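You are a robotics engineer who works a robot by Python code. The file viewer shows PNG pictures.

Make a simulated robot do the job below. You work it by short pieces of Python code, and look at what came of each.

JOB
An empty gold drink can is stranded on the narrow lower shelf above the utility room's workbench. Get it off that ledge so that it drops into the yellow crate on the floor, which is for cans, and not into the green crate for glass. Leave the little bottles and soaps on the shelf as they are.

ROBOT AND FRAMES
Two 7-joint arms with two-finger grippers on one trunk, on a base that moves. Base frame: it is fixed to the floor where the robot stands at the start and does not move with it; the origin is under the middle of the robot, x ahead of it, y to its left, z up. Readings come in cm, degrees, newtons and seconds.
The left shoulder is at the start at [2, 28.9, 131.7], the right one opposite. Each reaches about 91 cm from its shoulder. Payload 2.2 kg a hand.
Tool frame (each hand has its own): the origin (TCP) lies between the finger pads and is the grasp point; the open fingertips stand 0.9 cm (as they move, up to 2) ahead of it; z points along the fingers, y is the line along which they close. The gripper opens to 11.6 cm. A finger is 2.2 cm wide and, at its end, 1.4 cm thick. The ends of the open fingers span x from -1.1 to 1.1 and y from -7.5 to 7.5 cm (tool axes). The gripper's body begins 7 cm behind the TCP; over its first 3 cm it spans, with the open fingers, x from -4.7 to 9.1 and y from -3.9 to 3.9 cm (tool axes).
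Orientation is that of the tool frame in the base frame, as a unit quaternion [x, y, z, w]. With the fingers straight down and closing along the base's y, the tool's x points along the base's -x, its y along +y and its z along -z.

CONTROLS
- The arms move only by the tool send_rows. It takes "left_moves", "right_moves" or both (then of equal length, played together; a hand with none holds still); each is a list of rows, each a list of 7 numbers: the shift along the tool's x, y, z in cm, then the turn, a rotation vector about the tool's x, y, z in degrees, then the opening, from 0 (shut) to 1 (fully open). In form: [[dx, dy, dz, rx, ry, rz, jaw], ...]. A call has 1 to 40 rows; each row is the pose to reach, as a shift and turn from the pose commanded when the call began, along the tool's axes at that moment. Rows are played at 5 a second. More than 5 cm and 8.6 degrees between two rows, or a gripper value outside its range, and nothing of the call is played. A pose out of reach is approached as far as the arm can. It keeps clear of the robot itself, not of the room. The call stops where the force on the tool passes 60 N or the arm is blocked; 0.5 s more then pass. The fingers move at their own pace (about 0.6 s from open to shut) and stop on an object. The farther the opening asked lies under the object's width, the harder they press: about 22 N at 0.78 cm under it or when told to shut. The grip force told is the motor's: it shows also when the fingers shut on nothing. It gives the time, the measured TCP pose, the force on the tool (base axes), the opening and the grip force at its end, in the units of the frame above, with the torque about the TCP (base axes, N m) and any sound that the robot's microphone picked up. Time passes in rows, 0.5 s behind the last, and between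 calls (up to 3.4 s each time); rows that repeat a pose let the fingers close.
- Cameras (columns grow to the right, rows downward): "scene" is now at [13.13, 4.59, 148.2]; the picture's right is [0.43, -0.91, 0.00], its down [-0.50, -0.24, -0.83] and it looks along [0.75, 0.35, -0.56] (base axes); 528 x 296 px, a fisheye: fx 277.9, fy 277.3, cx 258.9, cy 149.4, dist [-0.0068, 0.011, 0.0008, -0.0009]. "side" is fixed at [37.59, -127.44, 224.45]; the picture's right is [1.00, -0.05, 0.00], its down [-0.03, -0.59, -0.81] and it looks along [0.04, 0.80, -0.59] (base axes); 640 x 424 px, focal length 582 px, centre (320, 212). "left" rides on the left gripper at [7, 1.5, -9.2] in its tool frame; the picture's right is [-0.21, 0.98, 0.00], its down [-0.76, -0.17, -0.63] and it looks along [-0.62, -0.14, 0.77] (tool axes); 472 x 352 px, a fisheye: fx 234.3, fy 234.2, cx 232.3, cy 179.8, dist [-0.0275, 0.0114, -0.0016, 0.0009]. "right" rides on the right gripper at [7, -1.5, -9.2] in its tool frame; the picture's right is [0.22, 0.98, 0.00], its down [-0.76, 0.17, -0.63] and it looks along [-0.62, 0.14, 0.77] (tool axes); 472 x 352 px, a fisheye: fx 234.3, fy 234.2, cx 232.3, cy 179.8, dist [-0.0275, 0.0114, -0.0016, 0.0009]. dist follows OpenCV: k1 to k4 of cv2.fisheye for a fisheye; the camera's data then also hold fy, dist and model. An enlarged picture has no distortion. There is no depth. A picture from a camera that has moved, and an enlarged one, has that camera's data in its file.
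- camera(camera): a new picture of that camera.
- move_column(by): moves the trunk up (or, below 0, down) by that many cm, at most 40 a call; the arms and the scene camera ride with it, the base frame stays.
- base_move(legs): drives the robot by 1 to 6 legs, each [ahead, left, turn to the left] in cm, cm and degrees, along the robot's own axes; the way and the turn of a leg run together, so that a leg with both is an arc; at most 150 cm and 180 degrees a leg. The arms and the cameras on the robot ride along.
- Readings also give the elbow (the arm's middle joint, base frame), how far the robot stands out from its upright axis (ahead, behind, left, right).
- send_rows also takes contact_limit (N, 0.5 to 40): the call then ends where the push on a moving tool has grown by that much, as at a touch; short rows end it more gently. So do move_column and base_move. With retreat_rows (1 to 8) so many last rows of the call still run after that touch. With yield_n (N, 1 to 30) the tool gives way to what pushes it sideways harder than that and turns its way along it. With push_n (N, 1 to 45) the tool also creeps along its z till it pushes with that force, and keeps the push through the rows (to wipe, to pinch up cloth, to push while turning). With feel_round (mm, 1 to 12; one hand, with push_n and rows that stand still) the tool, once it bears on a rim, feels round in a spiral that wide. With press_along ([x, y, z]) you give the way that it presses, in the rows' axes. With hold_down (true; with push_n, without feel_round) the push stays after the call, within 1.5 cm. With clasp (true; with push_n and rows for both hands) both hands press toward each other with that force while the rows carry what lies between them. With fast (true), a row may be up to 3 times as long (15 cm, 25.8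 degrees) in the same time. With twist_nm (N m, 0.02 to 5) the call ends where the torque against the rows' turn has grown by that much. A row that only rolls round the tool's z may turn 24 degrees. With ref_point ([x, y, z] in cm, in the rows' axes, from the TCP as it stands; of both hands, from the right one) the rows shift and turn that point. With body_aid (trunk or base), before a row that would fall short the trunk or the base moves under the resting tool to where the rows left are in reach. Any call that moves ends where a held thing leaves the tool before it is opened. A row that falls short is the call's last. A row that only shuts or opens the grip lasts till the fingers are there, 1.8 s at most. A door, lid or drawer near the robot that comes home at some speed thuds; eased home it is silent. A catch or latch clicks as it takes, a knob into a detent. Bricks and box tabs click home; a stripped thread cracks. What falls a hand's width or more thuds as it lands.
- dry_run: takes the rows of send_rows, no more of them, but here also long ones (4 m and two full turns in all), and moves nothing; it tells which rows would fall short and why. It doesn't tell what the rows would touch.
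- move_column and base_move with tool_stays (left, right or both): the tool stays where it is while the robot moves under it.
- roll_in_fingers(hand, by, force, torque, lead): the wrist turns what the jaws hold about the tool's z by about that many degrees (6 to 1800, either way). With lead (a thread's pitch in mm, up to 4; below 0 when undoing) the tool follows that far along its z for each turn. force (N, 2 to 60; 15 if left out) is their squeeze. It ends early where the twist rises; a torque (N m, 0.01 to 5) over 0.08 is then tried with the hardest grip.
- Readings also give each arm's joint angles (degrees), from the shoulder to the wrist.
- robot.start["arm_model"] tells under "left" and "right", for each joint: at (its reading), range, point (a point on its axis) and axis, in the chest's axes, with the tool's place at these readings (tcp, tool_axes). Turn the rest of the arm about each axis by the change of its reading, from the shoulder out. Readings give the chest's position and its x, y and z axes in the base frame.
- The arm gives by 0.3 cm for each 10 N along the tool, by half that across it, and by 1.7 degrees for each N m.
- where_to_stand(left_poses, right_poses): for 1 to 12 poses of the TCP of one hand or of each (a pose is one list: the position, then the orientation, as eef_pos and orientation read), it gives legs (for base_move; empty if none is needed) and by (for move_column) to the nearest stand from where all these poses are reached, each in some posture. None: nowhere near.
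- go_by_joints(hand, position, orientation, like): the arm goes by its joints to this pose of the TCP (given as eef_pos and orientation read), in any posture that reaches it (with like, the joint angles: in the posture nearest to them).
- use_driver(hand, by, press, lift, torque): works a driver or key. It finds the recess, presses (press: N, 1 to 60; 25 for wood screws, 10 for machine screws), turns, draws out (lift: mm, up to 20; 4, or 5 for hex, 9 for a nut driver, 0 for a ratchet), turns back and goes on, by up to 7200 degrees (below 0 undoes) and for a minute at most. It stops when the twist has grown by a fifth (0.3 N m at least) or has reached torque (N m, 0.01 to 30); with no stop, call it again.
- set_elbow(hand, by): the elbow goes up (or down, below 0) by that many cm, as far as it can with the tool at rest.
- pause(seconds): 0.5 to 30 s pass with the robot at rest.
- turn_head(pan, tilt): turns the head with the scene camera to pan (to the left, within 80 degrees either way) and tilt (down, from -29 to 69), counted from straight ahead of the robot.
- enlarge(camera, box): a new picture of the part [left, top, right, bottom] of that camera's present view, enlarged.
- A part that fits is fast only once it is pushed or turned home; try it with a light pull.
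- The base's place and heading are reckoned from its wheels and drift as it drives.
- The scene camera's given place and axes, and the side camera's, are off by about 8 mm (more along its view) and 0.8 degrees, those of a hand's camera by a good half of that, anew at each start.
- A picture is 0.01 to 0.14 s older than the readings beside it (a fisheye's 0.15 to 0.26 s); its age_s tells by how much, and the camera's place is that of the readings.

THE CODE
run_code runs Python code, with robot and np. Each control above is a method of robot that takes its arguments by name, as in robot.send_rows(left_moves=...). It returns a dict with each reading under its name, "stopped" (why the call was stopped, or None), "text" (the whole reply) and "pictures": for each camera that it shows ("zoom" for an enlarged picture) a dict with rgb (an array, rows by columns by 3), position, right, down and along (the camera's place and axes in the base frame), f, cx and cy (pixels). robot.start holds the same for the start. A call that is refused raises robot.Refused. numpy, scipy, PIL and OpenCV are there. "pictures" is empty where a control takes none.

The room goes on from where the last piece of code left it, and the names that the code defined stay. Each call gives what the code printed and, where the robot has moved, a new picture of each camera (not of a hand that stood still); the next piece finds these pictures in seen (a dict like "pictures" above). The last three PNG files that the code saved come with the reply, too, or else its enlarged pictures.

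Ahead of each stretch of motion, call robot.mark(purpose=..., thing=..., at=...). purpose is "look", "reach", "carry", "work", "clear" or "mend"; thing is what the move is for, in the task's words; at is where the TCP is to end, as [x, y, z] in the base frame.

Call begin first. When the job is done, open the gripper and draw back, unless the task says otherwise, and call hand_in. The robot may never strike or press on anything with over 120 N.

Request:
begin()

```text
The code runs in /workdir/runs/start0.
t: 0.0
left_eef_pos: [39.26, 48.37, 99.83]
left_orientation: [0.0, 1.0, 0.001, -0.001]
left_wrist_force: [-0.3, 0.9, 0.7]
left_torque: [-0.02, -0.01, 0.0]
left_gripper_width: 11.47
left_grasp_force: 0.0
left_joint angles: [133.7, 22.2, -17.4, 114.8, -7.5, -14.9, -20.6]
left_elbow: [28.14, 43.15, 152.74]
right_eef_pos: [32.61, 4.31, 159.98]
right_orientation: [0.0, 1.0, 0.0, 0.001]
right_wrist_force: [-0.4, 0.2, -0.1]
right_torque: [0.04, -0.01, 0.02]
right_gripper_width: 11.45
right_grasp_force: 0.0
right_joint angles: [162.7, -10.0, 58.0, 49.0, -10.4, -112.8, 53.9]
right_elbow: [14.13, -20.06, 165.0]
trunk travel left (down, up): [-46.0, 3.0]
robot x, y, heading: [-0.13, 0.06, 0.2]
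stands out: [44.8, 27.5, 55.9, 35.1]
chest position: [0.54, 0.34, 131.62]
chest axes: [[1.0, 0.0, -0.0032], [0.0, 1.0, -0.003], [0.0032, 0.003, 1.0]]
head pan, tilt: [25.2, 33.7]
at 0 s; pictures: scene, right, left, side
```

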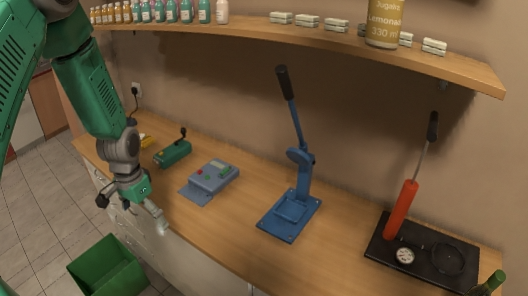

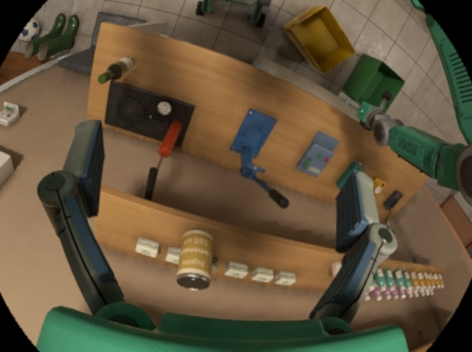

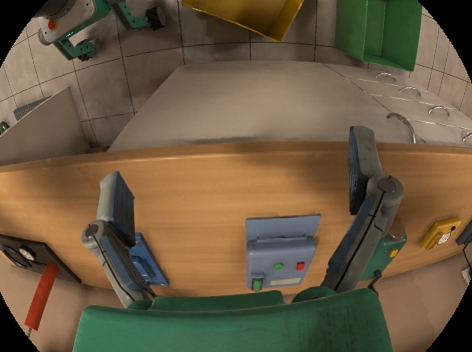

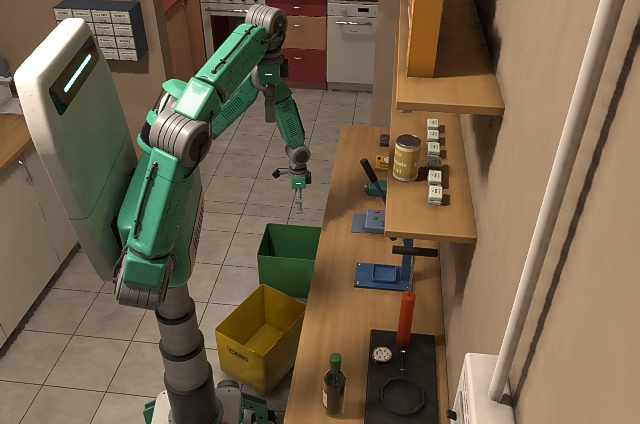

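```python
import json
from PIL import Image
print(robot.start.keys())
for k,p in robot.start['pictures'].items():
    print(k,{a:(b if a!='rgb' else b.shape) for a,b in p.items()})
print(robot.start['arm_model'])
z1=robot.enlarge(camera='side',box=[350,90,510,250])
z2=robot.enlarge(camera='side',box=[190,200,400,420])
z3=robot.enlarge(camera='right',box=[130,190,280,310])
for z in (z1,z2,z3):
    print({a:(b if a!='rgb' else b.shape) for a,b in z['pictures']['zoom'].items()})
```

```text
dict_keys(['stopped', 'text', 't', 'left_eef_pos', 'left_orientation', 'left_wrist_force', 'left_torque', 'left_gripper_width', 'left_grasp_force', 'left_joint angles', 'left_elbow', 'right_eef_pos', 'right_orientation', 'right_wrist_force', 'right_torque', 'right_gripper_width', 'right_grasp_force', 'right_joint angles', 'right_elbow', 'trunk travel left (down, up)', 'robot x, y, heading', 'stands out', 'chest position', 'chest axes', 'head pan, tilt', 'pictures', 'arm_model'])
scene {'position': array([ 13.13,   4.59, 148.2 ]), 'right': array([ 0.4255, -0.905 ,  0.0013]), 'down': array([-0.5047, -0.2385, -0.8297]), 'along': array([ 0.7512,  0.3523, -0.5582]), 'f': 277.9, 'cx': 258.9, 'cy': 149.4, 'fy': 277.3, 'dist': array([-0.0068,  0.011 ,  0.0008, -0.0009]), 'model': 'fisheye', 'age_s': 0.18, 'rgb': (296, 528, 3)}
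right {'position': array([ 25.66,   2.69, 169.17]), 'right': array([-2.156e-01,  9.765e-01, -7.000e-04]), 'down': array([0.7539, 0.1669, 0.6354]), 'along': array([ 0.6206,  0.1365, -0.7722]), 'f': 234.3, 'cx': 232.3, 'cy': 179.8, 'fy': 234.2, 'dist': array([-0.0275,  0.0114, -0.0016,  0.0009]), 'model': 'fisheye', 'age_s': 0.186, 'rgb': (352, 472, 3)}
left {'position': array([ 32.41,  49.78, 108.94]), 'right': array([ 0.2147,  0.9766, -0.001 ]), 'down': array([ 0.7574, -0.1659,  0.6316]), 'along': array([ 0.6166, -0.1364, -0.7753]), 'f': 234.3, 'cx': 232.3, 'cy': 179.8, 'fy': 234.2, 'dist': array([-0.0275,  0.0114, -0.0016,  0.0009]), 'model': 'fisheye', 'age_s': 0.186, 'rgb': (352, 472, 3)}
side {'position': array([  37.59, -127.44,  224.45]), 'right': array([ 0.9989, -0.0471,  0.    ]), 'down': array([-0.0279, -0.5925, -0.8051]), 'along': array([ 0.0379,  0.8042, -0.5932]), 'f': 582.5, 'cx': 320.0, 'cy': 212.0, 'age_s': 0.115, 'rgb': (424, 640, 3)}
{'left': {'at': [133.71, 22.21, -17.42, 114.8, -7.5, -14.95, -20.64], 'range': [[-66.0, 170.0], [-23.0, 147.0], [-147.0, 147.0], [2.0, 144.0], [-164.0, 164.0], [-115.0, 115.0], [-172.0, 172.0]], 'point': [[1.57, 21.17, 0.17], [1.57, 28.47, 0.19], [8.86, 32.57, 7.22], [27.67, 43.03, 21.21], [32.98, 45.5, 11.66], [38.61, 47.69, -10.37], [38.64, 47.72, -15.87]], 'axis': [[0.0, -1.0, -0.003], [-0.6934, -0.0021, 0.7206], [-0.6671, -0.3761, -0.6431], [-0.4675, 0.8834, -0.0317], [-0.2467, -0.0959, 0.9643], [0.3527, -0.9357, -0.0029], [-0.0055, -0.0051, 1.0]], 'slides': [False, False, False, False, False, False, False], 'tcp': [38.73, 47.8, -31.13], 'tool_axes': [[-1.0, -0.0002, -0.0055], [-0.0002, 1.0, 0.0051], [0.0055, 0.0051, -1.0]]}, 'right': {'at': [162.73, -10.02, 57.97, 49.04, -10.38, -112.76, 53.9], 'range': [[-66.0, 170.0],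 [-23.0, 147.0], [-147.0, 147.0], [2.0, 144.0], [-164.0, 164.0], [-115.0, 115.0], [-172.0, 172.0]], 'point': [[1.58, -21.95, 0.04], [1.58, -29.25, 0.02], [4.73, -27.38, 10.31], [13.56, -20.4, 33.38], [19.09, -13.72, 40.46], [31.43, 3.26, 49.48], [31.47, 3.29, 43.98]], 'axis': [[0.0, -1.0, -0.003], [0.9559, 0.0009, -0.2938], [0.2894, 0.1712, 0.9418], [-0.8374, 0.5218, 0.1624], [0.5398, 0.7433, 0.395], [0.8083, -0.5887, 0.0032], [0.0078, 0.0053, -1.0]], 'slides': [False, False, False, False, False, False, False], 'tcp': [31.59, 3.37, 28.72], 'tool_axes': [[-1.0, -0.0005, -0.0079], [-0.0006, 1.0, 0.0053], [0.0078, 0.0053, -1.0]]}}
{'position': array([  37.59, -127.44,  224.45]), 'right': array([ 0.9989, -0.0471,  0.    ]), 'down': array([-0.0279, -0.5925, -0.8051]), 'along': array([ 0.0379,  0.8042, -0.5932]), 'f': 1543.5, 'cx': 28.5, 'cy': 323.3, 'age_s': 0.115, 'rgb': (424, 640, 3)}
{'position': array([  37.59, -127.44,  224.45]), 'right': array([ 0.9989, -0.0471,  0.    ]), 'down': array([-0.0279, -0.5925, -0.8051]), 'along': array([ 0.0379,  0.8042, -0.5932]), 'f': 1122.6, 'cx': 368.2, 'cy': 23.1, 'age_s': 0.115, 'rgb': (424, 640, 3)}
{'position': array([ 25.66,   2.69, 169.17]), 'right': array([-2.156e-01,  9.765e-01, -7.000e-04]), 'down': array([0.7539, 0.1669, 0.6354]), 'along': array([ 0.6206,  0.1365, -0.7722]), 'f': 613.2, 'cx': 328.5, 'cy': 13.0, 'age_s': 0.186, 'rgb': (472, 472, 3)}
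at 0 s; pictures: 002_zoom.png, 003_zoom.png, 004_zoom.png
```

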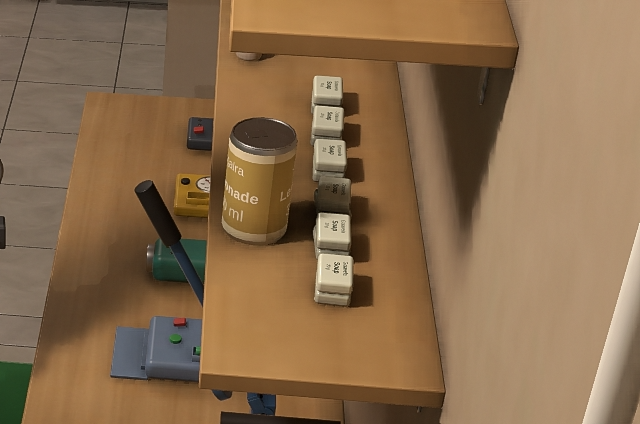

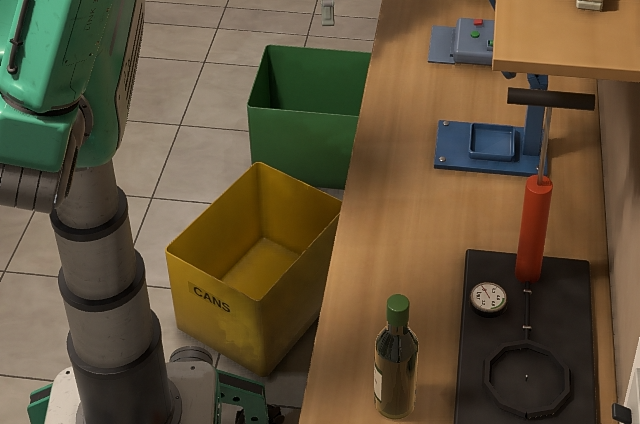

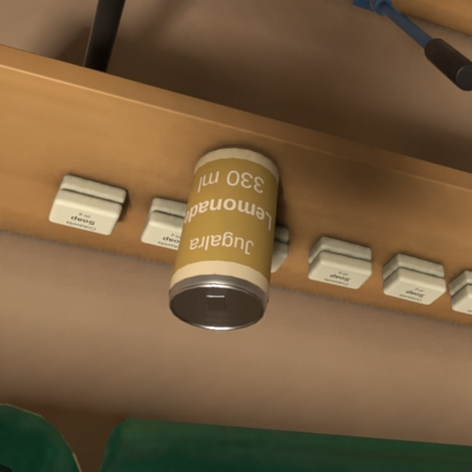

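```python
import cv2
from scipy.spatial.transform import Rotation as Rot
def ray(p,u,v):
    if p.get('model')=='fisheye':
        K=np.array([[p['f'],0,p['cx']],[0,p['fy'],p['cy']],[0,0,1.]])
        xd=(u-p['cx'])/p['f']; yd=(v-p['cy'])/p['fy']; rd=np.hypot(xd,yd); th=rd; k=p['dist']
        for i in range(20):
            th=rd/(1+k[0]*th**2+k[1]*th**4+k[2]*th**6+k[3]*th**8)
        d=np.array([np.sin(th)*xd/max(rd,1e-9),np.sin(th)*yd/max(rd,1e-9),np.cos(th)])
    else:
        d=np.array([(u-p['cx'])/p['f'],(v-p['cy'])/p['f'],1.])
    w=d[0]*np.array(p['right'])+d[1]*np.array(p['down'])+d[2]*np.array(p['along'])
    return np.array(p['position'],float),w/np.linalg.norm(w)
def proj(p,X):
    d=np.array(X,float)-p['position']
    x,y,z=d@p['right'],d@p['down'],d@p['along']
    if p.get('model')=='fisheye':
        r=np.hypot(x,y); th=np.arctan2(r,z);k=p['dist']
        rd=th*(1+k[0]*th**2+k[1]*th**4+k[2]*th**6+k[3]*th**8)
        return np.array([p['cx']+p['f']*rd*x/r,p['cy']+p['fy']*rd*y/r])
    return np.array([p['cx']+p['f']*x/z,p['cy']+p['f']*y/z])
def tri(*rs):
    A=np.zeros((3,3));b=np.zeros(3)
    for o,d in rs:
        M=np.eye(3)-np.outer(d,d);A+=M;b+=M@o
    X=np.linalg.solve(A,b)
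    return X.round(2),[round(float(np.linalg.norm(np.cross(X-o,d))),2) for o,d in rs]
def onz(r,z):
    o,d=r;return (o+d*(z-o[2])/d[2]).round(2)
def onx(r,x):
    o,d=r;return (o+d*(x-o[0])/d[0]).round(2)
P=robot.start['pictures']
Z1,Z2,Z3=[z['pictures']['zoom'] for z in (z1,z2,z3)]
print('can top',tri(ray(Z1,263.5,133.5),ray(Z3,217.5,305)))
z4=robot.enlarge(camera='scene',box=[330,0,460,75]);Z4=z4['pictures']['zoom']
z5=robot.enlarge(camera='right',box=[260,0,420,130]);Z5=z5['pictures']['zoom']
z6=robot.enlarge(camera='left',box=[150,0,430,120]);Z6=z6['pictures']['zoom']
for Z in (Z4,Z5,Z6): print({a:(b if a!='rgb' else b.shape) for a,b in Z.items()})
```

```text
can top (array([ 66.92,   4.19, 149.92]), [0.23, 0.23])
{'position': array([ 13.13,   4.59, 148.2 ]), 'right': array([ 0.4255, -0.905 ,  0.0013]), 'down': array([-0.5047, -0.2385, -0.8297]), 'along': array([ 0.7512,  0.3523, -0.5582]), 'f': 710.1, 'cx': -190.9, 'cy': 631.3, 'age_s': 0.18, 'rgb': (528, 528, 3)}
{'position': array([ 25.66,   2.69, 169.17]), 'right': array([-2.156e-01,  9.765e-01, -7.000e-04]), 'down': array([0.7539, 0.1669, 0.6354]), 'along': array([ 0.6206,  0.1365, -0.7722]), 'f': 233.2, 'cx': -28.4, 'cy': 500.0, 'age_s': 0.186, 'rgb': (472, 472, 3)}
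{'position': array([ 32.41,  49.78, 108.94]), 'right': array([ 0.2147,  0.9766, -0.001 ]), 'down': array([ 0.7574, -0.1659,  0.6316]), 'along': array([ 0.6166, -0.1364, -0.7753]), 'f': 179.8, 'cx': 86.2, 'cy': 385.4, 'age_s': 0.186, 'rgb': (472, 472, 3)}
at 0 s; pictures: 005_zoom.png, 006_zoom.png, 007_zoom.png
```

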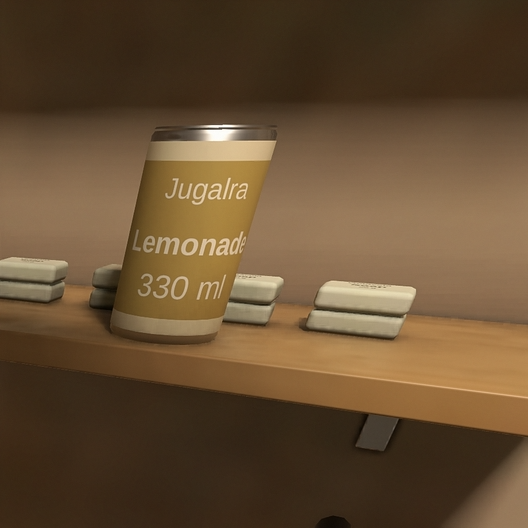

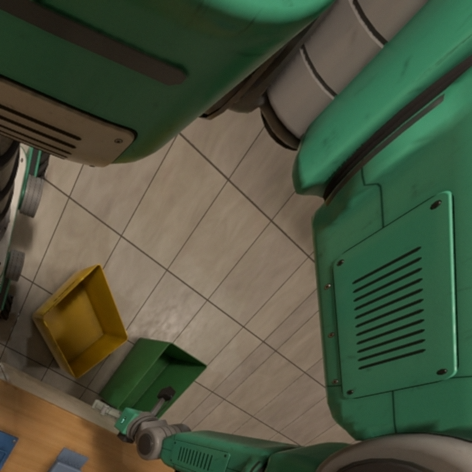

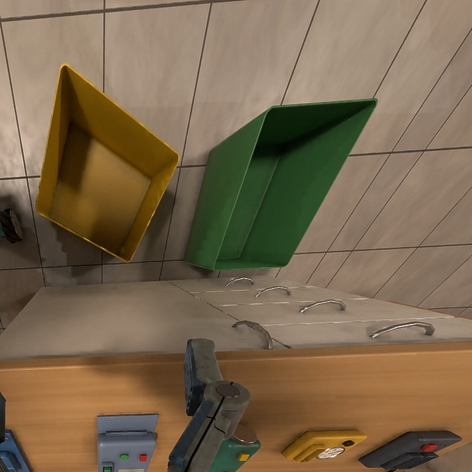

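```python
C=[tri(ray(Z2,166,249),ray(Z6,64,65),ray(Z5,101,265)),
tri(ray(Z2,258,162),ray(Z6,180,157),ray(Z5,127,338)),
tri(ray(Z6,130,261),ray(Z5,75,379)),
tri(ray(Z2,258,302),ray(Z6,36,208),ray(Z5,32,317))]
for c in C: print(c)
print('can top',tri(ray(Z1,263.5,133.5),ray(Z3,217.5,305),ray(Z4,216,127)))
print('can bottom',tri(ray(Z1,254,226),ray(Z3,236,170),ray(Z4,164,332)))
# soap nearest
print('soap',tri(ray(Z1,335,270),ray(Z3,84,218),ray(Z4,371,285)))
for z in (137,138,139):
    print(z,'shelf front',onz(ray(Z1,200,374),z),onz(ray(Z1,216,60),z),'back',onz(ray(Z1,444,393),z), 'R cam',onz(ray(Z3,0,66),z),onz(ray(Z3,472,195),z),'scene',onz(ray(Z4,0,333),z),onz(ray(Z4,528,398),z))
for x in (60,61,62,63,64):
    print('upper',onx(ray(Z1,232,30),x),onx(ray(Z1,231,52),x))
print('upper back',onx(ray(Z1,518,45),82),onx(ray(Z1,516,67),82))
S=P['side'];R_=P['right'];L_=P['left'];SC=P['scene']
print('gauge',tri(ray(S,382,354),ray(R_,164,108),ray(SC,405,256)))
print('bottle',tri(ray(S,335,357),ray(R_,102,79),ray(SC,500,275)))
print('press handle',tri(ray(S,365,160),ray(R_,285,204),ray(SC,281,68)))
print('pump handle',tri(ray(S,414,251),ray(R_,151,183),ray(SC,433,126)))
z7=robot.enlarge(camera='scene',box=[200,0,528,60]);Z7=z7['pictures']['zoom']
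z8=robot.enlarge(camera='side',box=[180,0,520,250]);Z8=z8['pictures']['zoom']
z9=robot.enlarge(camera='side',box=[250,130,340,220]);Z9=z9['pictures']['zoom']
```

```text
(array([1.000e-02, 5.211e+01, 2.930e+01]), [0.65, 0.89, 1.02])
(array([20.22, 79.43, 29.64]), [0.51, 0.53, 0.36])
(array([42.3 , 64.02, 29.15]), [0.36, 0.36])
(array([21.76, 33.97, 29.  ]), [1.39, 1.78, 2.87])
can top (array([ 67.08,   4.48, 149.67]), [0.22, 0.42, 0.31])
can bottom (array([ 67.09,   4.43, 138.87]), [0.21, 0.41, 0.27])
soap (array([ 72.82,  -6.86, 141.3 ]), [0.44, 0.35, 0.37])
137 shelf front [ 58.47 -17.43 137.  ] [ 69.05  45.13 137.  ] back [ 80.03 -21.21 137.  ] R cam [ 61.62 -14.01 137.  ] [ 69.41  25.53 137.  ] scene [ 70.79  15.78 137.  ] [ 66.23 -14.54 137.  ]
138 shelf front [ 58.23 -18.69 138.  ] [ 68.69  43.15 138.  ] back [ 79.55 -22.42 138.  ] R cam [ 60.5  -13.49 138.  ] [ 68.05  24.82 138.  ] scene [ 65.64  14.78 138.  ] [ 61.49 -12.83 138.  ]
139 shelf front [ 58.   -19.95 139.  ] [ 68.33  41.18 139.  ] back [ 79.06 -23.64 139.  ] R cam [ 59.38 -12.97 139.  ] [ 66.69  24.11 139.  ] scene [ 60.5   13.78 139.  ] [ 56.75 -11.12 139.  ]
upper [ 60.   -10.77 168.05] [ 60.   -11.15 166.23]
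upper [ 61.    -5.56 165.53] [ 61.    -5.96 163.63]
upper [ 62.    -0.35 163.01] [ 62.    -0.77 161.03]
upper [ 63.     4.85 160.49] [ 63.     4.42 158.43]
upper [ 64.    10.06 157.98] [ 64.     9.61 155.83]
upper back [ 82.   -16.81 169.14] [ 82.   -17.33 167.45]
gauge (array([ 61.49, -15.26,  89.85]), [0.6, 0.19, 0.79])
bottle (array([ 46.35, -31.02, 108.29]), [0.58, 0.4, 0.96])
press handle (array([ 58.23,  21.54, 133.56]), [0.16, 0.27, 0.16])
pump handle (array([ 68.11,  -9.84, 124.14]), [0.2, 0.49, 0.59])
at 0 s; pictures: 008_zoom.png, 009_zoom.png, 010_zoom.png
```

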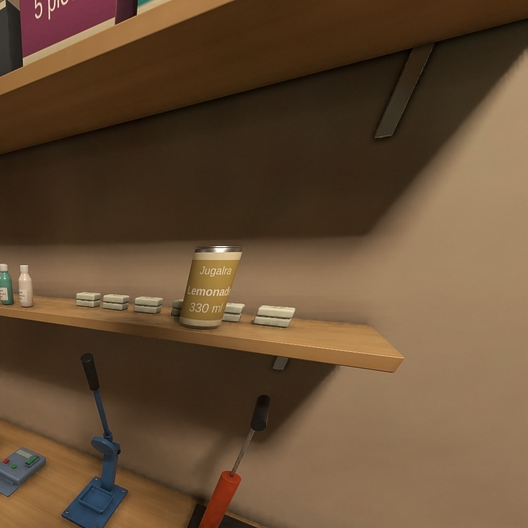

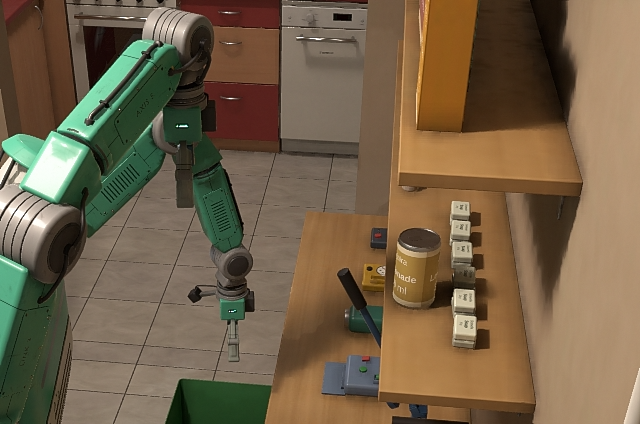

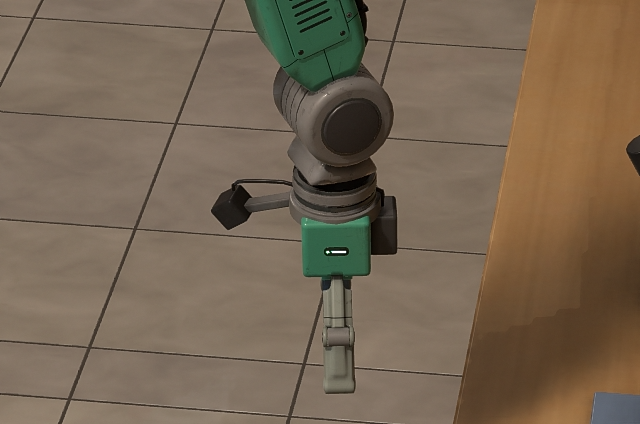

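```python
from scipy.spatial.transform import Slerp
from scipy.interpolate import CubicSpline
print('bench corner',tri(ray(R_,101,21),ray(S,283,423)))
for z in (86,88): print('bench edge',onz(ray(Z2,299,423),z),onz(ray(Z2,381,0),z),onz(ray(Z6,0,361),z),onz(ray(Z6,472,343),z))
print('shelf corner',tri(ray(Z7,404,359),ray(Z1,200,374)),tri(ray(Z7,368,324),ray(Z1,444,393)))
def ori(yaw,pitch):
    # pitch: degrees below level, camera under / toward the robot
    y,p=np.radians([yaw,pitch])
    z=np.array([np.cos(y)*np.cos(p),np.sin(y)*np.cos(p),-np.sin(p)])
    yy=np.array([-np.sin(y),np.cos(y),0]); x=np.cross(yy,z)
    return Rot.from_matrix(np.c_[x,yy,z])
def rows_from(p0,R0,poses):
    out=[]
    for p,R,j in poses:
        d=R0.inv().apply(np.array(p)-p0); rv=(R0.inv()*R).as_rotvec(degrees=True)
        out.append([*map(float,d),*map(float,rv),float(j)])
    return out
def steps(rows):
    a=np.vstack([np.zeros(7),np.array(rows)])
    dp=np.linalg.norm(np.diff(a[:,:3],axis=0),axis=1)
    Rs=Rot.from_rotvec(a[:,3:6],degrees=True)
    dr=[np.degrees((Rs[i].inv()*Rs[i+1]).magnitude()) for i in range(len(a)-1)]
    return round(dp.max(),2),round(max(dr),2)
def bez(pts,s):
    pts=np.array(pts,float)
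    while len(pts)>1: pts=pts[:-1]*(1-s)+pts[1:]*s
    return pts[0]
def ease(n,a=0.2):
    t=np.linspace(0,1,2001); v=np.minimum(1,np.minimum(t,1-t)/a); v=np.sin(v*np.pi/2); c=np.cumsum(v); c/=c[-1]
    return np.interp(np.arange(1,n+1)/n,t,c)
def arc(pts,us):
    ss=np.linspace(0,1,400); X=np.array([bez(pts,s) for s in ss]); L=np.r_[0,np.cumsum(np.linalg.norm(np.diff(X,axis=0),axis=1))]
    return [bez(pts,np.interp(u*L[-1],L,ss)) for u in us]
can=np.array([67.0,4.4,145.3]); YAW,PIT=-22,25
Rg=ori(YAW,PIT); hd=np.array([np.cos(np.radians(YAW)),np.sin(np.radians(YAW)),0])
pre=can-10*hd+np.array([0,0,3.0])
p0=np.array(robot.start['left_eef_pos']);R0=Rot.from_quat(robot.start['left_orientation'])
us=ease(22)
ps=arc([p0,[42,44,128],[46,24,152],pre],us)
sl=Slerp([0,1],Rot.concatenate([R0,Rg]))
poses=[(p,sl(min(1,u/0.95)),1.0) for p,u in zip(ps,us)]
rows1=rows_from(p0,R0,poses); print(pre,steps(rows1))
handpts=np.array([[0,7.5,1],[0,-7.5,1],[0,9,-4],[0,-9,-4],[9.1,3.9,-7],[9.1,-3.9,-7],[9.5,1.5,-11],[-4.7,3.9,-7],[-4.7,-3.9,-7],[0,0,-21]])
for p,R,j in poses:
    W=p+R.apply(handpts)
    print(p.round(1),'d press',np.linalg.norm(W-[58.2,21.5,133.6],axis=1).min().round(1),'d right finger',np.linalg.norm(W-[32.6,12,160],axis=1).min().round(1),'wrist',W[-1].round(1))
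d=robot.dry_run(left_moves=rows1+rows_from(p0,R0,[(can,Rg,1)]));print(d['text'])
```

```text
bench corner (array([ 30.88, -40.4 ,  94.31]), [1.47, 1.47])
bench edge [ 32.3  -33.67  86.  ] [49.56 68.45 86.  ] [43.36 34.26 86.  ] [54.66 99.26 86.  ]
bench edge [ 32.38 -35.02  88.  ] [49.39 65.62 88.  ] [42.41 35.62 88.  ] [52.72 94.95 88.  ]
shelf corner (array([ 58.43, -18.25, 138.06]), [0.35, 0.35]) (array([ 79.84, -21.86, 138.25]), [0.59, 0.59])
[ 57.72816145   8.14606593 148.3       ] (np.float64(3.83), np.float64(3.83))
[ 39.3  48.3 100.5] d press 35.0 d right finger 53.3 wrist [ 39.1  48.3 121.5]
[ 39.5  47.9 102.4] d press 34.5 d right finger 51.7 wrist [ 38.7  48.1 123.4]
[ 39.8  47.3 105.3] d press 33.5 d right finger 49.4 wrist [ 37.9  47.7 126.2]
[ 40.2  46.4 108.8] d press 30.8 d right finger 46.7 wrist [ 37.1  47.1 129.5]
[ 40.6  45.3 112.4] d press 28.1 d right finger 43.8 wrist [ 36.2  46.3 132.9]
[ 41.1  44.  116. ] d press 25.7 d right finger 41.1 wrist [ 35.5  45.4 136.2]
[ 41.6  42.6 119.5] d press 23.6 d right finger 38.4 wrist [ 34.7  44.3 139.3]
[ 42.2  41.  122.9] d press 21.9 d right finger 35.8 wrist [ 34.1  43.1 142.2]
[ 42.8  39.2 126.3] d press 20.6 d right finger 33.3 wrist [ 33.6  41.7 145. ]
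[ 43.4  37.3 129.5] d press 18.2 d right finger 30.8 wrist [ 33.1  40.2 147.6]
[ 44.2  35.2 132.6] d press 16.3 d right finger 28.3 wrist [ 32.8  38.5 150. ]
[ 45.   32.9 135.6] d press 14.9 d right finger 25.7 wrist [ 32.6  36.7 152.2]
[ 45.9  30.5 138.4] d press 14.3 d right finger 22.7 wrist [ 32.6  34.7 154.1]
[ 47.   27.9 141. ] d press 14.4 d right finger 20.0 wrist [ 32.8  32.5 155.8]
[ 48.2  25.1 143.3] d press 15.3 d right finger 17.8 wrist [ 33.2  30.2 157.1]
[ 49.5  22.1 145.3] d press 14.4 d right finger 15.8 wrist [ 33.8  27.7 158.1]
[ 51.  19. 147.] d press 13.9 d right finger 13.2 wrist [ 34.7  25.  158.7]
[ 52.8  15.8 148.1] d press 14.1 d right finger 10.8 wrist [ 35.8  22.3 158.7]
[ 54.6  12.7 148.6] d press 14.7 d right finger 9.1 wrist [ 37.2  19.6 158.1]
[ 56.2  10.3 148.6] d press 14.4 d right finger 8.4 wrist [ 38.6  17.4 157.5]
[ 57.3   8.7 148.4] d press 14.1 d right finger 8.5 wrist [ 39.7  15.8 157.3]
[ 57.7   8.1 148.3] d press 14.0 d right finger 8.6 wrist [ 40.1  15.3 157.2]
every row is in reach
at 0 s; pictures: scene, side
```

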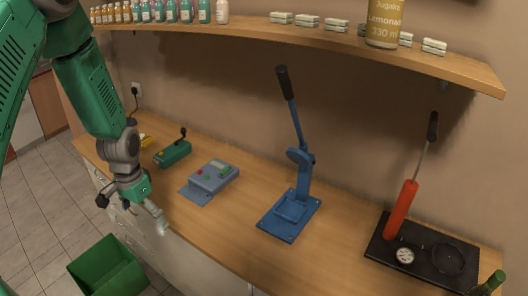

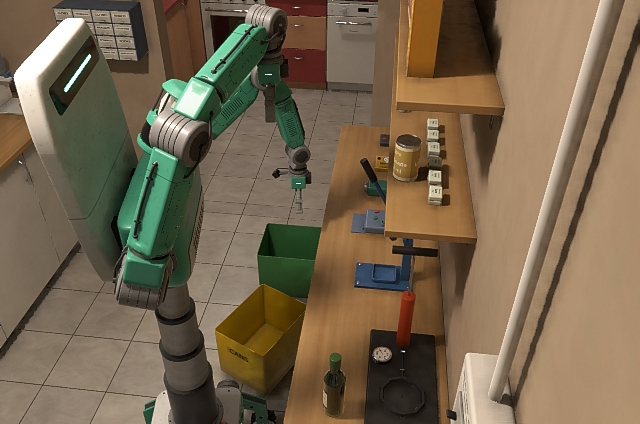

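```python
can=np.array([67.0,4.4,145.5]); YAW,PIT=-38,20
Rg=ori(YAW,PIT); hd=np.array([np.cos(np.radians(YAW)),np.sin(np.radians(YAW)),0])
pre=can-9*hd+np.array([0,0,1.5])
us=ease(21)
ps=arc([p0,[41,47,128],[44,23,149],pre],us)
sl=Slerp([0,1],Rot.concatenate([R0,Rg]))
poses=[(p,sl(min(1,u/0.95)),1.0) for p,u in zip(ps,us)]
rows1=rows_from(p0,R0,poses); print(pre,steps(rows1))
nrm=np.array([0.986,-0.167,0]); e0=np.array([58.4,-18.3,138.2])
def dshelf(W):
    a=(W-e0)@nrm; dz=np.maximum(0,np.maximum(W[:,2]-138.3,136-W[:,2])); return np.hypot(np.maximum(0,-a),dz).min().round(1)
for p,R,j in poses+[(can,Rg,1)]:
    W=p+R.apply(handpts)
    print(p.round(1),'press',np.linalg.norm(W-[58.2,21.5,133.6],axis=1).min().round(1),'right finger',np.linalg.norm(W-[32.6,12,160],axis=1).min().round(1),'shelf',dshelf(W),'wrist',W[-1].round(1))
d=robot.dry_run(left_moves=rows1+rows_from(p0,R0,[(can,Rg,1),(pre,Rg,1),([44,35,140],ori(-15,35),1),([30,57,100],ori(20,70),1),([21,57.5,55],ori(30,88),1)]));print({k:v for k,v in d.items() if k!='pictures'})
```

```text
[ 59.90790322   9.94095328 147.        ] (np.float64(3.97), np.float64(4.61))
[ 39.3  48.3 100.6] press 35.1 right finger 53.3 shelf 33.5 wrist [ 39.1  48.4 121.6]
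[ 39.4  48.2 102.7] press 34.9 right finger 51.8 shelf 33.2 wrist [ 38.4  48.5 123.6]
[ 39.7  47.7 105.8] press 33.6 right finger 49.7 shelf 33.1 wrist [ 37.5  48.5 126.7]
[ 40.   47.  109.5] press 31.0 right finger 47.1 shelf 31.5 wrist [ 36.5  48.3 130.2]
[ 40.3  45.9 113.3] press 28.5 right finger 44.6 shelf 29.4 wrist [ 35.5  47.9 133.7]
[ 40.7  44.6 117.1] press 26.4 right finger 42.1 shelf 27.7 wrist [ 34.6  47.2 137. ]
[ 41.2  43.  120.7] press 24.5 right finger 39.7 shelf 26.4 wrist [ 33.8  46.3 140. ]
[ 41.7  41.2 124.2] press 23.1 right finger 37.4 shelf 25.2 wrist [ 33.1  45.3 142.9]
[ 42.3  39.1 127.5] press 21.2 right finger 34.6 shelf 24.4 wrist [ 32.6  44.  145.5]
[ 43.1  36.9 130.7] press 19.1 right finger 31.1 shelf 23.6 wrist [ 32.3  42.5 147.9]
[ 43.9  34.5 133.7] press 17.4 right finger 27.7 shelf 21.3 wrist [ 32.2  40.8 150. ]
[ 44.9  31.8 136.5] press 16.2 right finger 24.4 shelf 19.2 wrist [ 32.4  39.  151.8]
[ 46.1  29.  139.1] press 15.7 right finger 21.5 shelf 17.2 wrist [ 32.8  37.  153.3]
[ 47.5  26.1 141.4] press 14.2 right finger 19.0 shelf 15.2 wrist [ 33.5  34.9 154.4]
[ 49.1  23.1 143.4] press 12.5 right finger 17.3 shelf 13.3 wrist [ 34.6  32.6 155.2]
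[ 51.  20. 145.] press 11.7 right finger 16.6 shelf 11.6 wrist [ 36.1  30.3 155.6]
[ 53.2  16.9 146.2] press 12.0 right finger 16.9 shelf 10.1 wrist [ 37.9  28.  155.5]
[ 55.6  14.1 146.9] press 11.3 right finger 16.5 shelf 9.1 wrist [ 40.1  25.8 155. ]
[ 57.8  11.8 147.1] press 9.3 right finger 16.4 shelf 8.6 wrist [ 42.2  24.  154.3]
[ 59.4  10.4 147.1] press 8.6 right finger 16.4 shelf 8.4 wrist [ 43.8  22.6 154.2]
[ 59.9   9.9 147. ] press 8.4 right finger 16.5 shelf 8.4 wrist [ 44.4  22.1 154.2]
[ 67.    4.4 145.5] press 10.2 right finger 20.7 shelf 2.2 wrist [ 51.4  16.5 152.7]
{'stopped': None, 'text': 'every row is in reach', 'every row is in reach': ''}
at 0 s; pictures: scene, side
```

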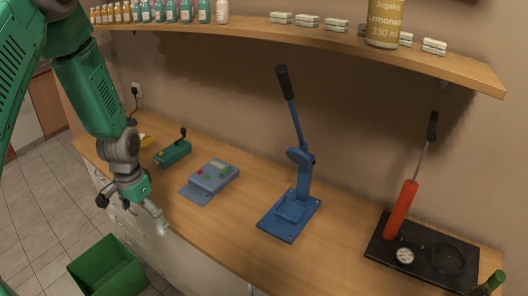

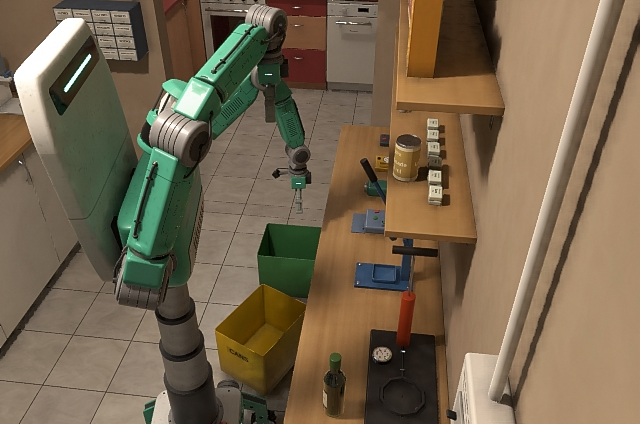

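```python
robot.mark(purpose='reach',thing='empty gold drink can',at=[float(v) for v in can])
r=robot.send_rows(left_moves=rows1); print(r['text'])
```

```text
t: 8.1
left_eef_pos: [59.94, 9.94, 147.24]
left_orientation: [0.266, 0.774, -0.187, 0.543]
left_wrist_force: [-0.1, 0.2, -0.4]
left_torque: [0.02, 0.0, 0.02]
left_gripper_width: 11.47
left_grasp_force: 0.1
left_joint angles: [133.4, 38.4, 70.5, 103.2, -99.1, -30.5, 46.5]
left_elbow: [24.92, 49.49, 151.71]
right_eef_pos: [32.6, 4.3, 159.96]
right_orientation: [0.0, 1.0, -0.001, 0.0]
right_wrist_force: [-0.5, -0.2, 0.3]
right_torque: [0.0, -0.01, 0.04]
right_gripper_width: 11.45
right_grasp_force: 0.2
right_joint angles: [162.6, -10.4, 58.0, 48.5, -10.4, -113.1, 53.9]
right_elbow: [14.35, -19.85, 164.9]
left joints allow a turn about the tool's z of: [220.0, -130.0]
trunk travel left (down, up): [-46.0, 3.0]
robot x, y, heading: [-0.13, 0.06, 0.2]
stands out: [65.4, 27.4, 57.2, 35.3]
chest position: [0.5, 0.31, 131.6]
chest axes: [[1.0, 0.0, -0.0033], [0.0, 1.0, -0.0021], [0.0033, 0.0021, 1.0]]
head pan, tilt: [25.2, 33.7]
at 8 s; pictures: scene, left, side
```

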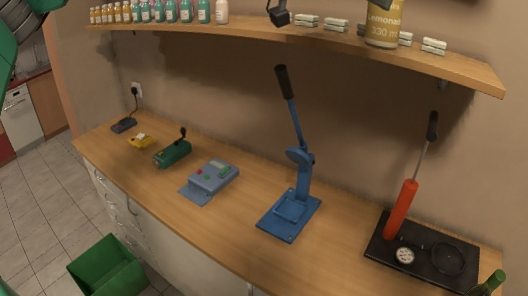

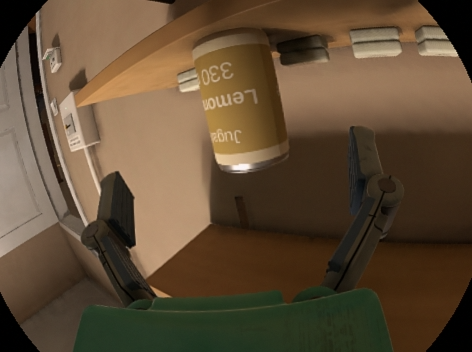

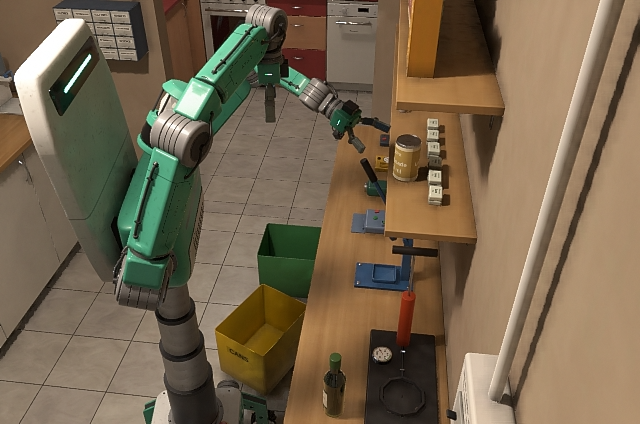

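```python
L1=seen['left']
def overlay(p,c,name,s=3,r=3.3,z0=138.3,z1=149.8):
    im=cv2.resize(p['rgb'],None,fx=s,fy=s,interpolation=cv2.INTER_CUBIC).copy()
    for z in (z0,(z0+z1)/2,z1):
        for a in np.linspace(0,2*np.pi,60):
            u=proj(p,[c[0]+r*np.cos(a),c[1]+r*np.sin(a),z]);cv2.circle(im,(int((u[0]+.5)*s),int((u[1]+.5)*s)),1,(255,0,0),-1)
    Image.fromarray(im).save(name)
overlay(L1,can,'ov.png',s=2)
a=ray(L1,203,104)[1];b=ray(L1,279,90)[1]
aa,bb=np.arctan2(a[1],a[0]),np.arctan2(b[1],b[0]);m=(aa+bb)/2;D=3.3/np.sin(abs(aa-bb)/2)
print(L1['position'],D,L1['position'][:2]+D*np.array([np.cos(m),np.sin(m)]))
z=robot.enlarge(camera='side',box=[310,85,460,205]);z=robot.enlarge(camera='scene',box=[240,0,440,50])
```

```text
[ 52.12  17.84 143.66] 20.404159202347778 [67.78906676  4.77056774]
at 8 s; pictures: ov.png
```

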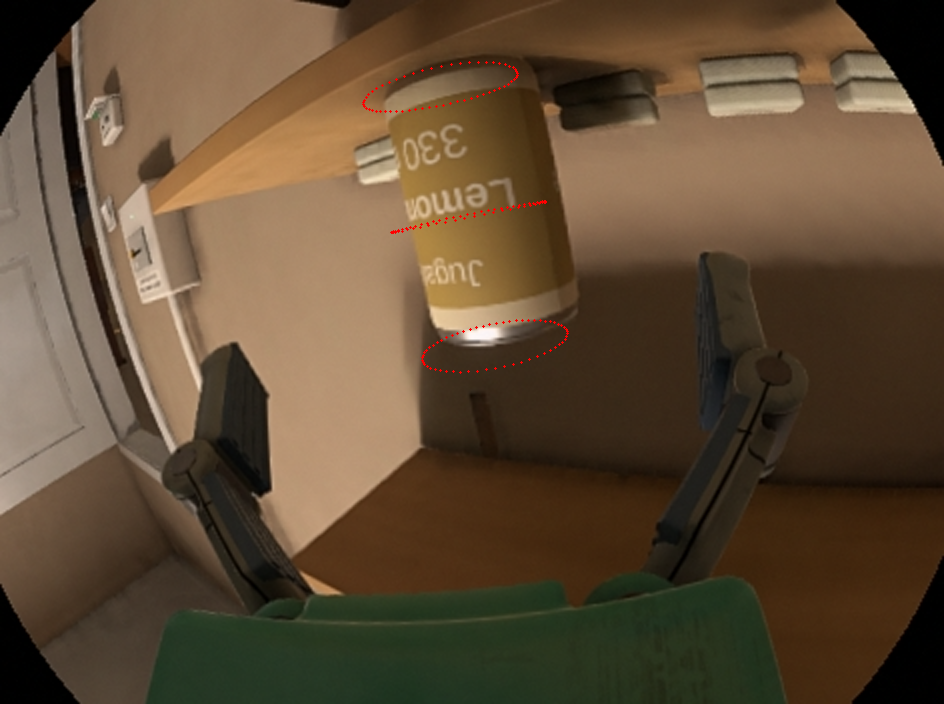

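```python
pc=np.array(r['left_eef_pos']);Rc=Rot.from_quat(r['left_orientation'])
for t in ([1.1,5.74,.9],[-1.1,5.74,.9],[1.1,-5.74,.9],[-1.1,-5.74,.9],[1.1,7.2,.9],[1.1,-7.2,.9]):
    print(t,(proj(L1,pc+Rc.apply(t))*2+1).round(0))
Image.fromarray(robot.enlarge(camera='side',box=[310,85,460,205])['pictures']['zoom']['rgb']).save('a.png')
Image.fromarray(z['pictures']['zoom']['rgb']).save('b.png')
```

```text
[1.1, 5.74, 0.9] [680. 263.]
[-1.1, 5.74, 0.9] [677. 331.]
[1.1, -5.74, 0.9] [266. 340.]
[-1.1, -5.74, 0.9] [297. 395.]
[1.1, 7.2, 0.9] [728. 256.]
[1.1, -7.2, 0.9] [227. 349.]
at 8 s; pictures: a.png, b.png
```

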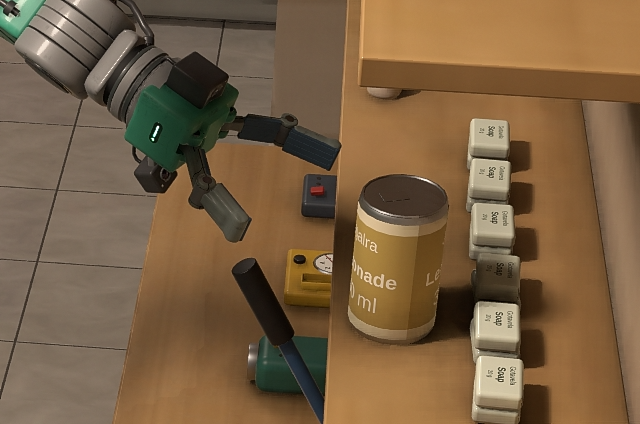

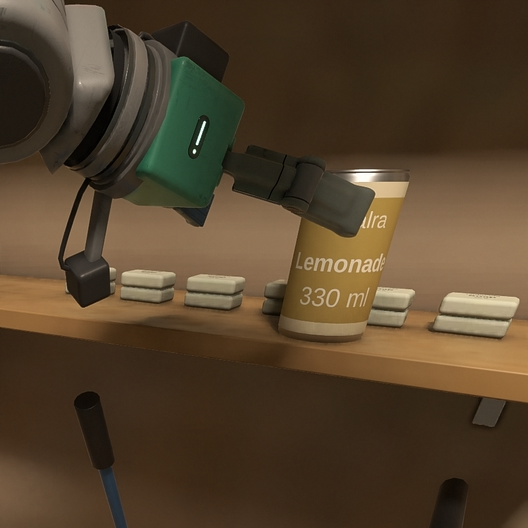

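```python
ZA=robot.enlarge(camera='side',box=[310,85,460,205])['pictures']['zoom'];ZB=z['pictures']['zoom']
for t in ([0,-6.5,.9],[0,6.5,.9],[0,-7.2,.9],[7,1.5,-9.2]):
    X=pc+Rc.apply(t);print(X.round(2),proj(ZA,X).round(0),proj(ZB,X).round(0))
print('near tip',tri(ray(ZA,243,230),ray(ZB,367,214)))
print('can top',tri(ray(ZA,404,197),ray(ZB,366,171)))
print('cam low',tri(ray(ZA,155,178),ray(ZB,88,279)))
print('can top w/ left',tri(ray(ZA,404,197),ray(ZB,366,171),ray(L1,253,162),ray(Z3,217.5,305)))
for c in ([67.0,4.4],[67.79,4.77]): print(Rc.inv().apply(np.array([*c,145.3])-pc))
```

```text
[ 56.61   4.29 146.94] [263. 231.] [356. 218.]
[ 64.61  14.54 146.93] [349. 162.] [209. 213.]
[ 56.18   3.74 146.94] [258. 234.] [366. 218.]
[ 52.16  17.91 143.79] [186. 180.] [110. 274.]
near tip (array([ 55.07,   3.81, 147.23]), [0.06, 0.06])
can top (array([ 66.94,   4.39, 149.46]), [0.01, 0.01])
cam low (array([ 49.68,  18.47, 143.72]), [0.0, 0.0])
can top w/ left (array([ 67.44,   4.49, 149.47]), [0.48, 0.1, 0.47, 0.45])
[-1.22804354 -0.02463162  9.09890666]
[-1.36294453  0.75300605  9.47049967]
at 8 s; pictures: 020_zoom.png
```

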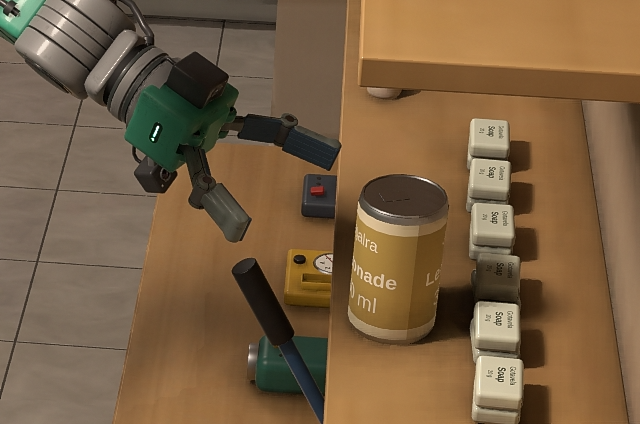

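```python
can=np.array([68.0,4.7,145.3])
robot.mark(purpose='reach',thing='empty gold drink can',at=[float(v) for v in can])
us=ease(7,0.3)
ps=arc([pre,can-5*hd+[0,0,0.6],can],us)
poses=[(p,Rg,1.0) for p in ps[:-1]]+[(can,Rg,j) for j in (0.9,0.76,0.65,0.58,0.52,0.52,0.52)]
rows2=rows_from(pre,Rg,poses);print(steps(rows2))
r=robot.send_rows(left_moves=rows2);print(r['text'])
```

```text
(np.float64(1.79), np.float64(0.0))
t: 11.9
left_eef_pos: [67.88, 4.8, 145.53]
left_orientation: [0.265, 0.773, -0.188, 0.545]
left_wrist_force: [0.0, 1.4, 1.8]
left_mean force: [0.11, 0.06, 0.67]
left_torque: [0.02, -0.02, -0.02]
left_gripper_width: 6.13
left_grasp_force: 6.7
left_joint angles: [125.9, 26.1, 70.7, 85.6, -95.2, -25.8, 39.5]
left_elbow: [30.25, 42.5, 150.51]
right_eef_pos: [32.61, 4.31, 159.96]
right_orientation: [0.0, 1.0, -0.001, 0.0]
right_wrist_force: [0.1, -0.4, 1.6]
right_mean force: [-0.06, -0.1, -0.06]
right_torque: [0.0, -0.01, -0.04]
right_gripper_width: 11.45
right_grasp_force: 0.1
right_joint angles: [162.6, -10.4, 58.0, 48.4, -10.3, -113.2, 54.0]
right_elbow: [14.05, -19.64, 164.79]
left joints allow a turn about the tool's z of: [210.0, -140.0]
trunk travel left (down, up): [-46.0, 3.0]
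robot x, y, heading: [-0.13, 0.06, 0.2]
stands out: [72.3, 27.4, 50.5, 35.3]
chest position: [0.55, 0.27, 131.59]
chest axes: [[1.0, 0.0, -0.0036], [0.0, 1.0, -0.0018], [0.0036, 0.0018, 1.0]]
head pan, tilt: [25.2, 33.7]
at 12 s; pictures: scene, left, side
```

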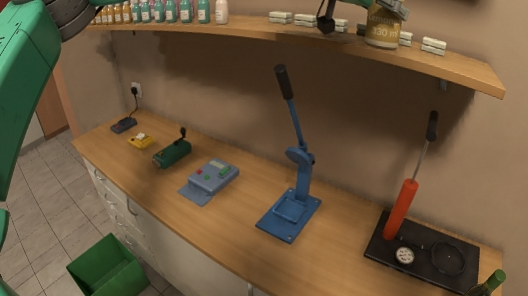

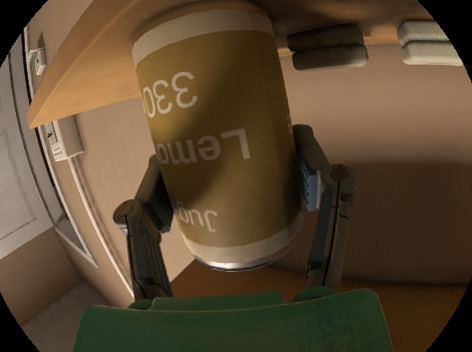

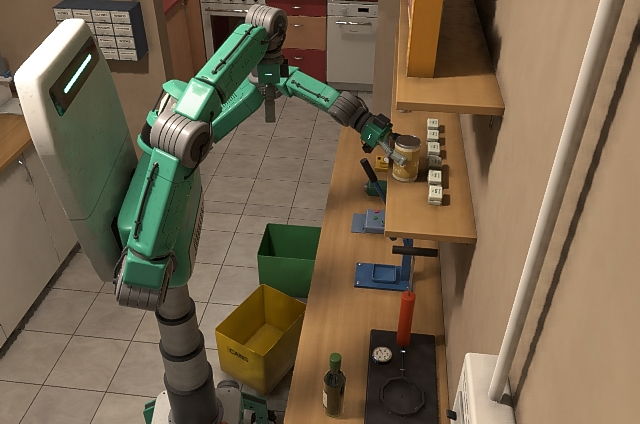

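```python
over=np.array([21.5,57.5,55.0]); Ro=ori(0,82)
way=np.array([can,can+[-0.6,0.45,2.0],can-5*hd+[0,0,3.3],[55,14.5,148.5],[44,30,140],[33,49,114],[24.5,56.5,82],over])
tt=np.r_[0,np.cumsum(np.linalg.norm(np.diff(way,axis=0),axis=1))]
from scipy.interpolate import PchipInterpolator
sp=PchipInterpolator(tt,way)
us=ease(38,0.2)
sl=Slerp([0,1],Rot.concatenate([Rg,Ro]))
def sm(x): x=np.clip(x,0,1); return x*x*(3-2*x)
poses=[(sp(u*tt[-1]),sl(sm((u-0.1)/0.85)),0.5) for u in us]
rows3=rows_from(can,Rg,poses);print(steps(rows3))
canpts=np.array([Rg.inv().apply([3.3*np.cos(a),3.3*np.sin(a),h]) for a in np.linspace(0,6.28,12) for h in (-7.3,-3,0,4.3)])
for p,R,j in poses:
    W=p+R.apply(np.vstack([canpts,handpts]))
    bench=np.hypot(np.maximum(0,-(W-[43,35,87])@nrm),np.maximum(0,W[:,2]-88)).min()
    print(p.round(1),'press',np.linalg.norm(W-[59,21.5,133.6],axis=1).min().round(1),'rf',np.linalg.norm(W-[32.6,12,160],axis=1).min().round(1),'shelf',dshelf(W),'bench',bench.round(1))
print(robot.dry_run(left_moves=rows3)['text'])
z=robot.enlarge(camera='side',box=[350,100,470,215])
```

```text
(np.float64(4.37), np.float64(3.89))
[ 67.9   4.8 145.8] press 10.1 rf 21.6 shelf 0.2 bench 50.5
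[ 67.6   5.  147. ] press 10.9 rf 20.9 shelf 1.4 bench 51.7
[ 66.4   5.9 148. ] press 10.8 rf 19.9 shelf 2.4 bench 52.7
[ 64.2   7.7 148.6] press 10.0 rf 18.3 shelf 3.0 bench 53.3
[ 61.5   9.6 148.6] press 9.7 rf 17.0 shelf 3.0 bench 53.3
[ 58.3  11.8 148.6] press 10.1 rf 16.2 shelf 3.5 bench 53.3
[ 55.2  14.3 148.5] press 9.0 rf 16.6 shelf 6.1 bench 53.2
[ 52.6  17.1 148. ] press 8.4 rf 15.6 shelf 8.8 bench 52.7
[ 50.2  20.3 146.7] press 8.1 rf 15.3 shelf 11.5 bench 51.3
[ 48.   23.5 144.8] press 9.2 rf 16.6 shelf 14.3 bench 49.3
[ 46.   26.7 142.5] press 11.5 rf 18.9 shelf 16.1 bench 47.0
[ 44.2  29.6 140.3] press 14.4 rf 21.7 shelf 18.1 bench 44.6
[ 42.6  32.3 138. ] press 16.9 rf 24.5 shelf 20.4 bench 42.3
[ 41.1  35.  135.4] press 19.2 rf 27.7 shelf 22.0 bench 39.5
[ 39.6  37.7 132.4] press 21.2 rf 31.2 shelf 23.6 bench 36.6
[ 38.3  40.2 129.3] press 23.6 rf 34.8 shelf 25.4 bench 33.6
[ 37.   42.7 125.9] press 26.4 rf 38.5 shelf 27.6 bench 30.7
[ 35.8  44.9 122.4] press 29.5 rf 42.2 shelf 30.1 bench 27.9
[ 34.6  46.8 118.9] press 32.8 rf 45.8 shelf 32.9 bench 25.4
[ 33.5  48.5 115.4] press 36.0 rf 49.2 shelf 35.9 bench 23.3
[ 32.3  49.8 111.9] press 39.2 rf 52.6 shelf 39.1 bench 21.7
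[ 31.1  51.  108.2] press 42.2 rf 56.1 shelf 42.5 bench 20.6
[ 29.9  52.2 104.4] press 44.8 rf 58.7 shelf 45.4 bench 19.5
[ 28.8  53.3 100.6] press 47.7 rf 61.2 shelf 48.1 bench 17.7
[27.7 54.3 96.6] press 50.7 rf 64.0 shelf 51.1 bench 15.8
[26.6 55.1 92.6] press 53.9 rf 66.8 shelf 54.2 bench 14.9
[25.7 55.8 88.6] press 57.1 rf 69.6 shelf 57.3 bench 15.1
[24.9 56.3 84.5] press 60.3 rf 72.5 shelf 59.5 bench 16.0
[24.3 56.6 80.5] press 62.3 rf 75.5 shelf 61.6 bench 16.7
[23.7 56.8 76.5] press 64.4 rf 78.5 shelf 63.9 bench 17.3
[23.1 57.  72.5] press 66.8 rf 81.7 shelf 66.5 bench 17.9
[22.6 57.2 68.5] press 69.3 rf 85.0 shelf 69.2 bench 18.4
[22.2 57.3 64.8] press 71.9 rf 88.2 shelf 71.9 bench 18.9
[21.9 57.4 61.5] press 74.3 rf 91.1 shelf 74.4 bench 19.2
[21.7 57.5 58.7] press 76.4 rf 93.5 shelf 76.6 bench 19.4
[21.6 57.5 56.7] press 77.9 rf 95.3 shelf 78.2 bench 19.5
[21.5 57.5 55.4] press 78.9 rf 96.4 shelf 79.2 bench 19.6
[21.5 57.5 55. ] press 79.2 rf 96.7 shelf 79.5 bench 19.6
every row is in reach
at 12 s; pictures: scene, side, 024_zoom.png
```

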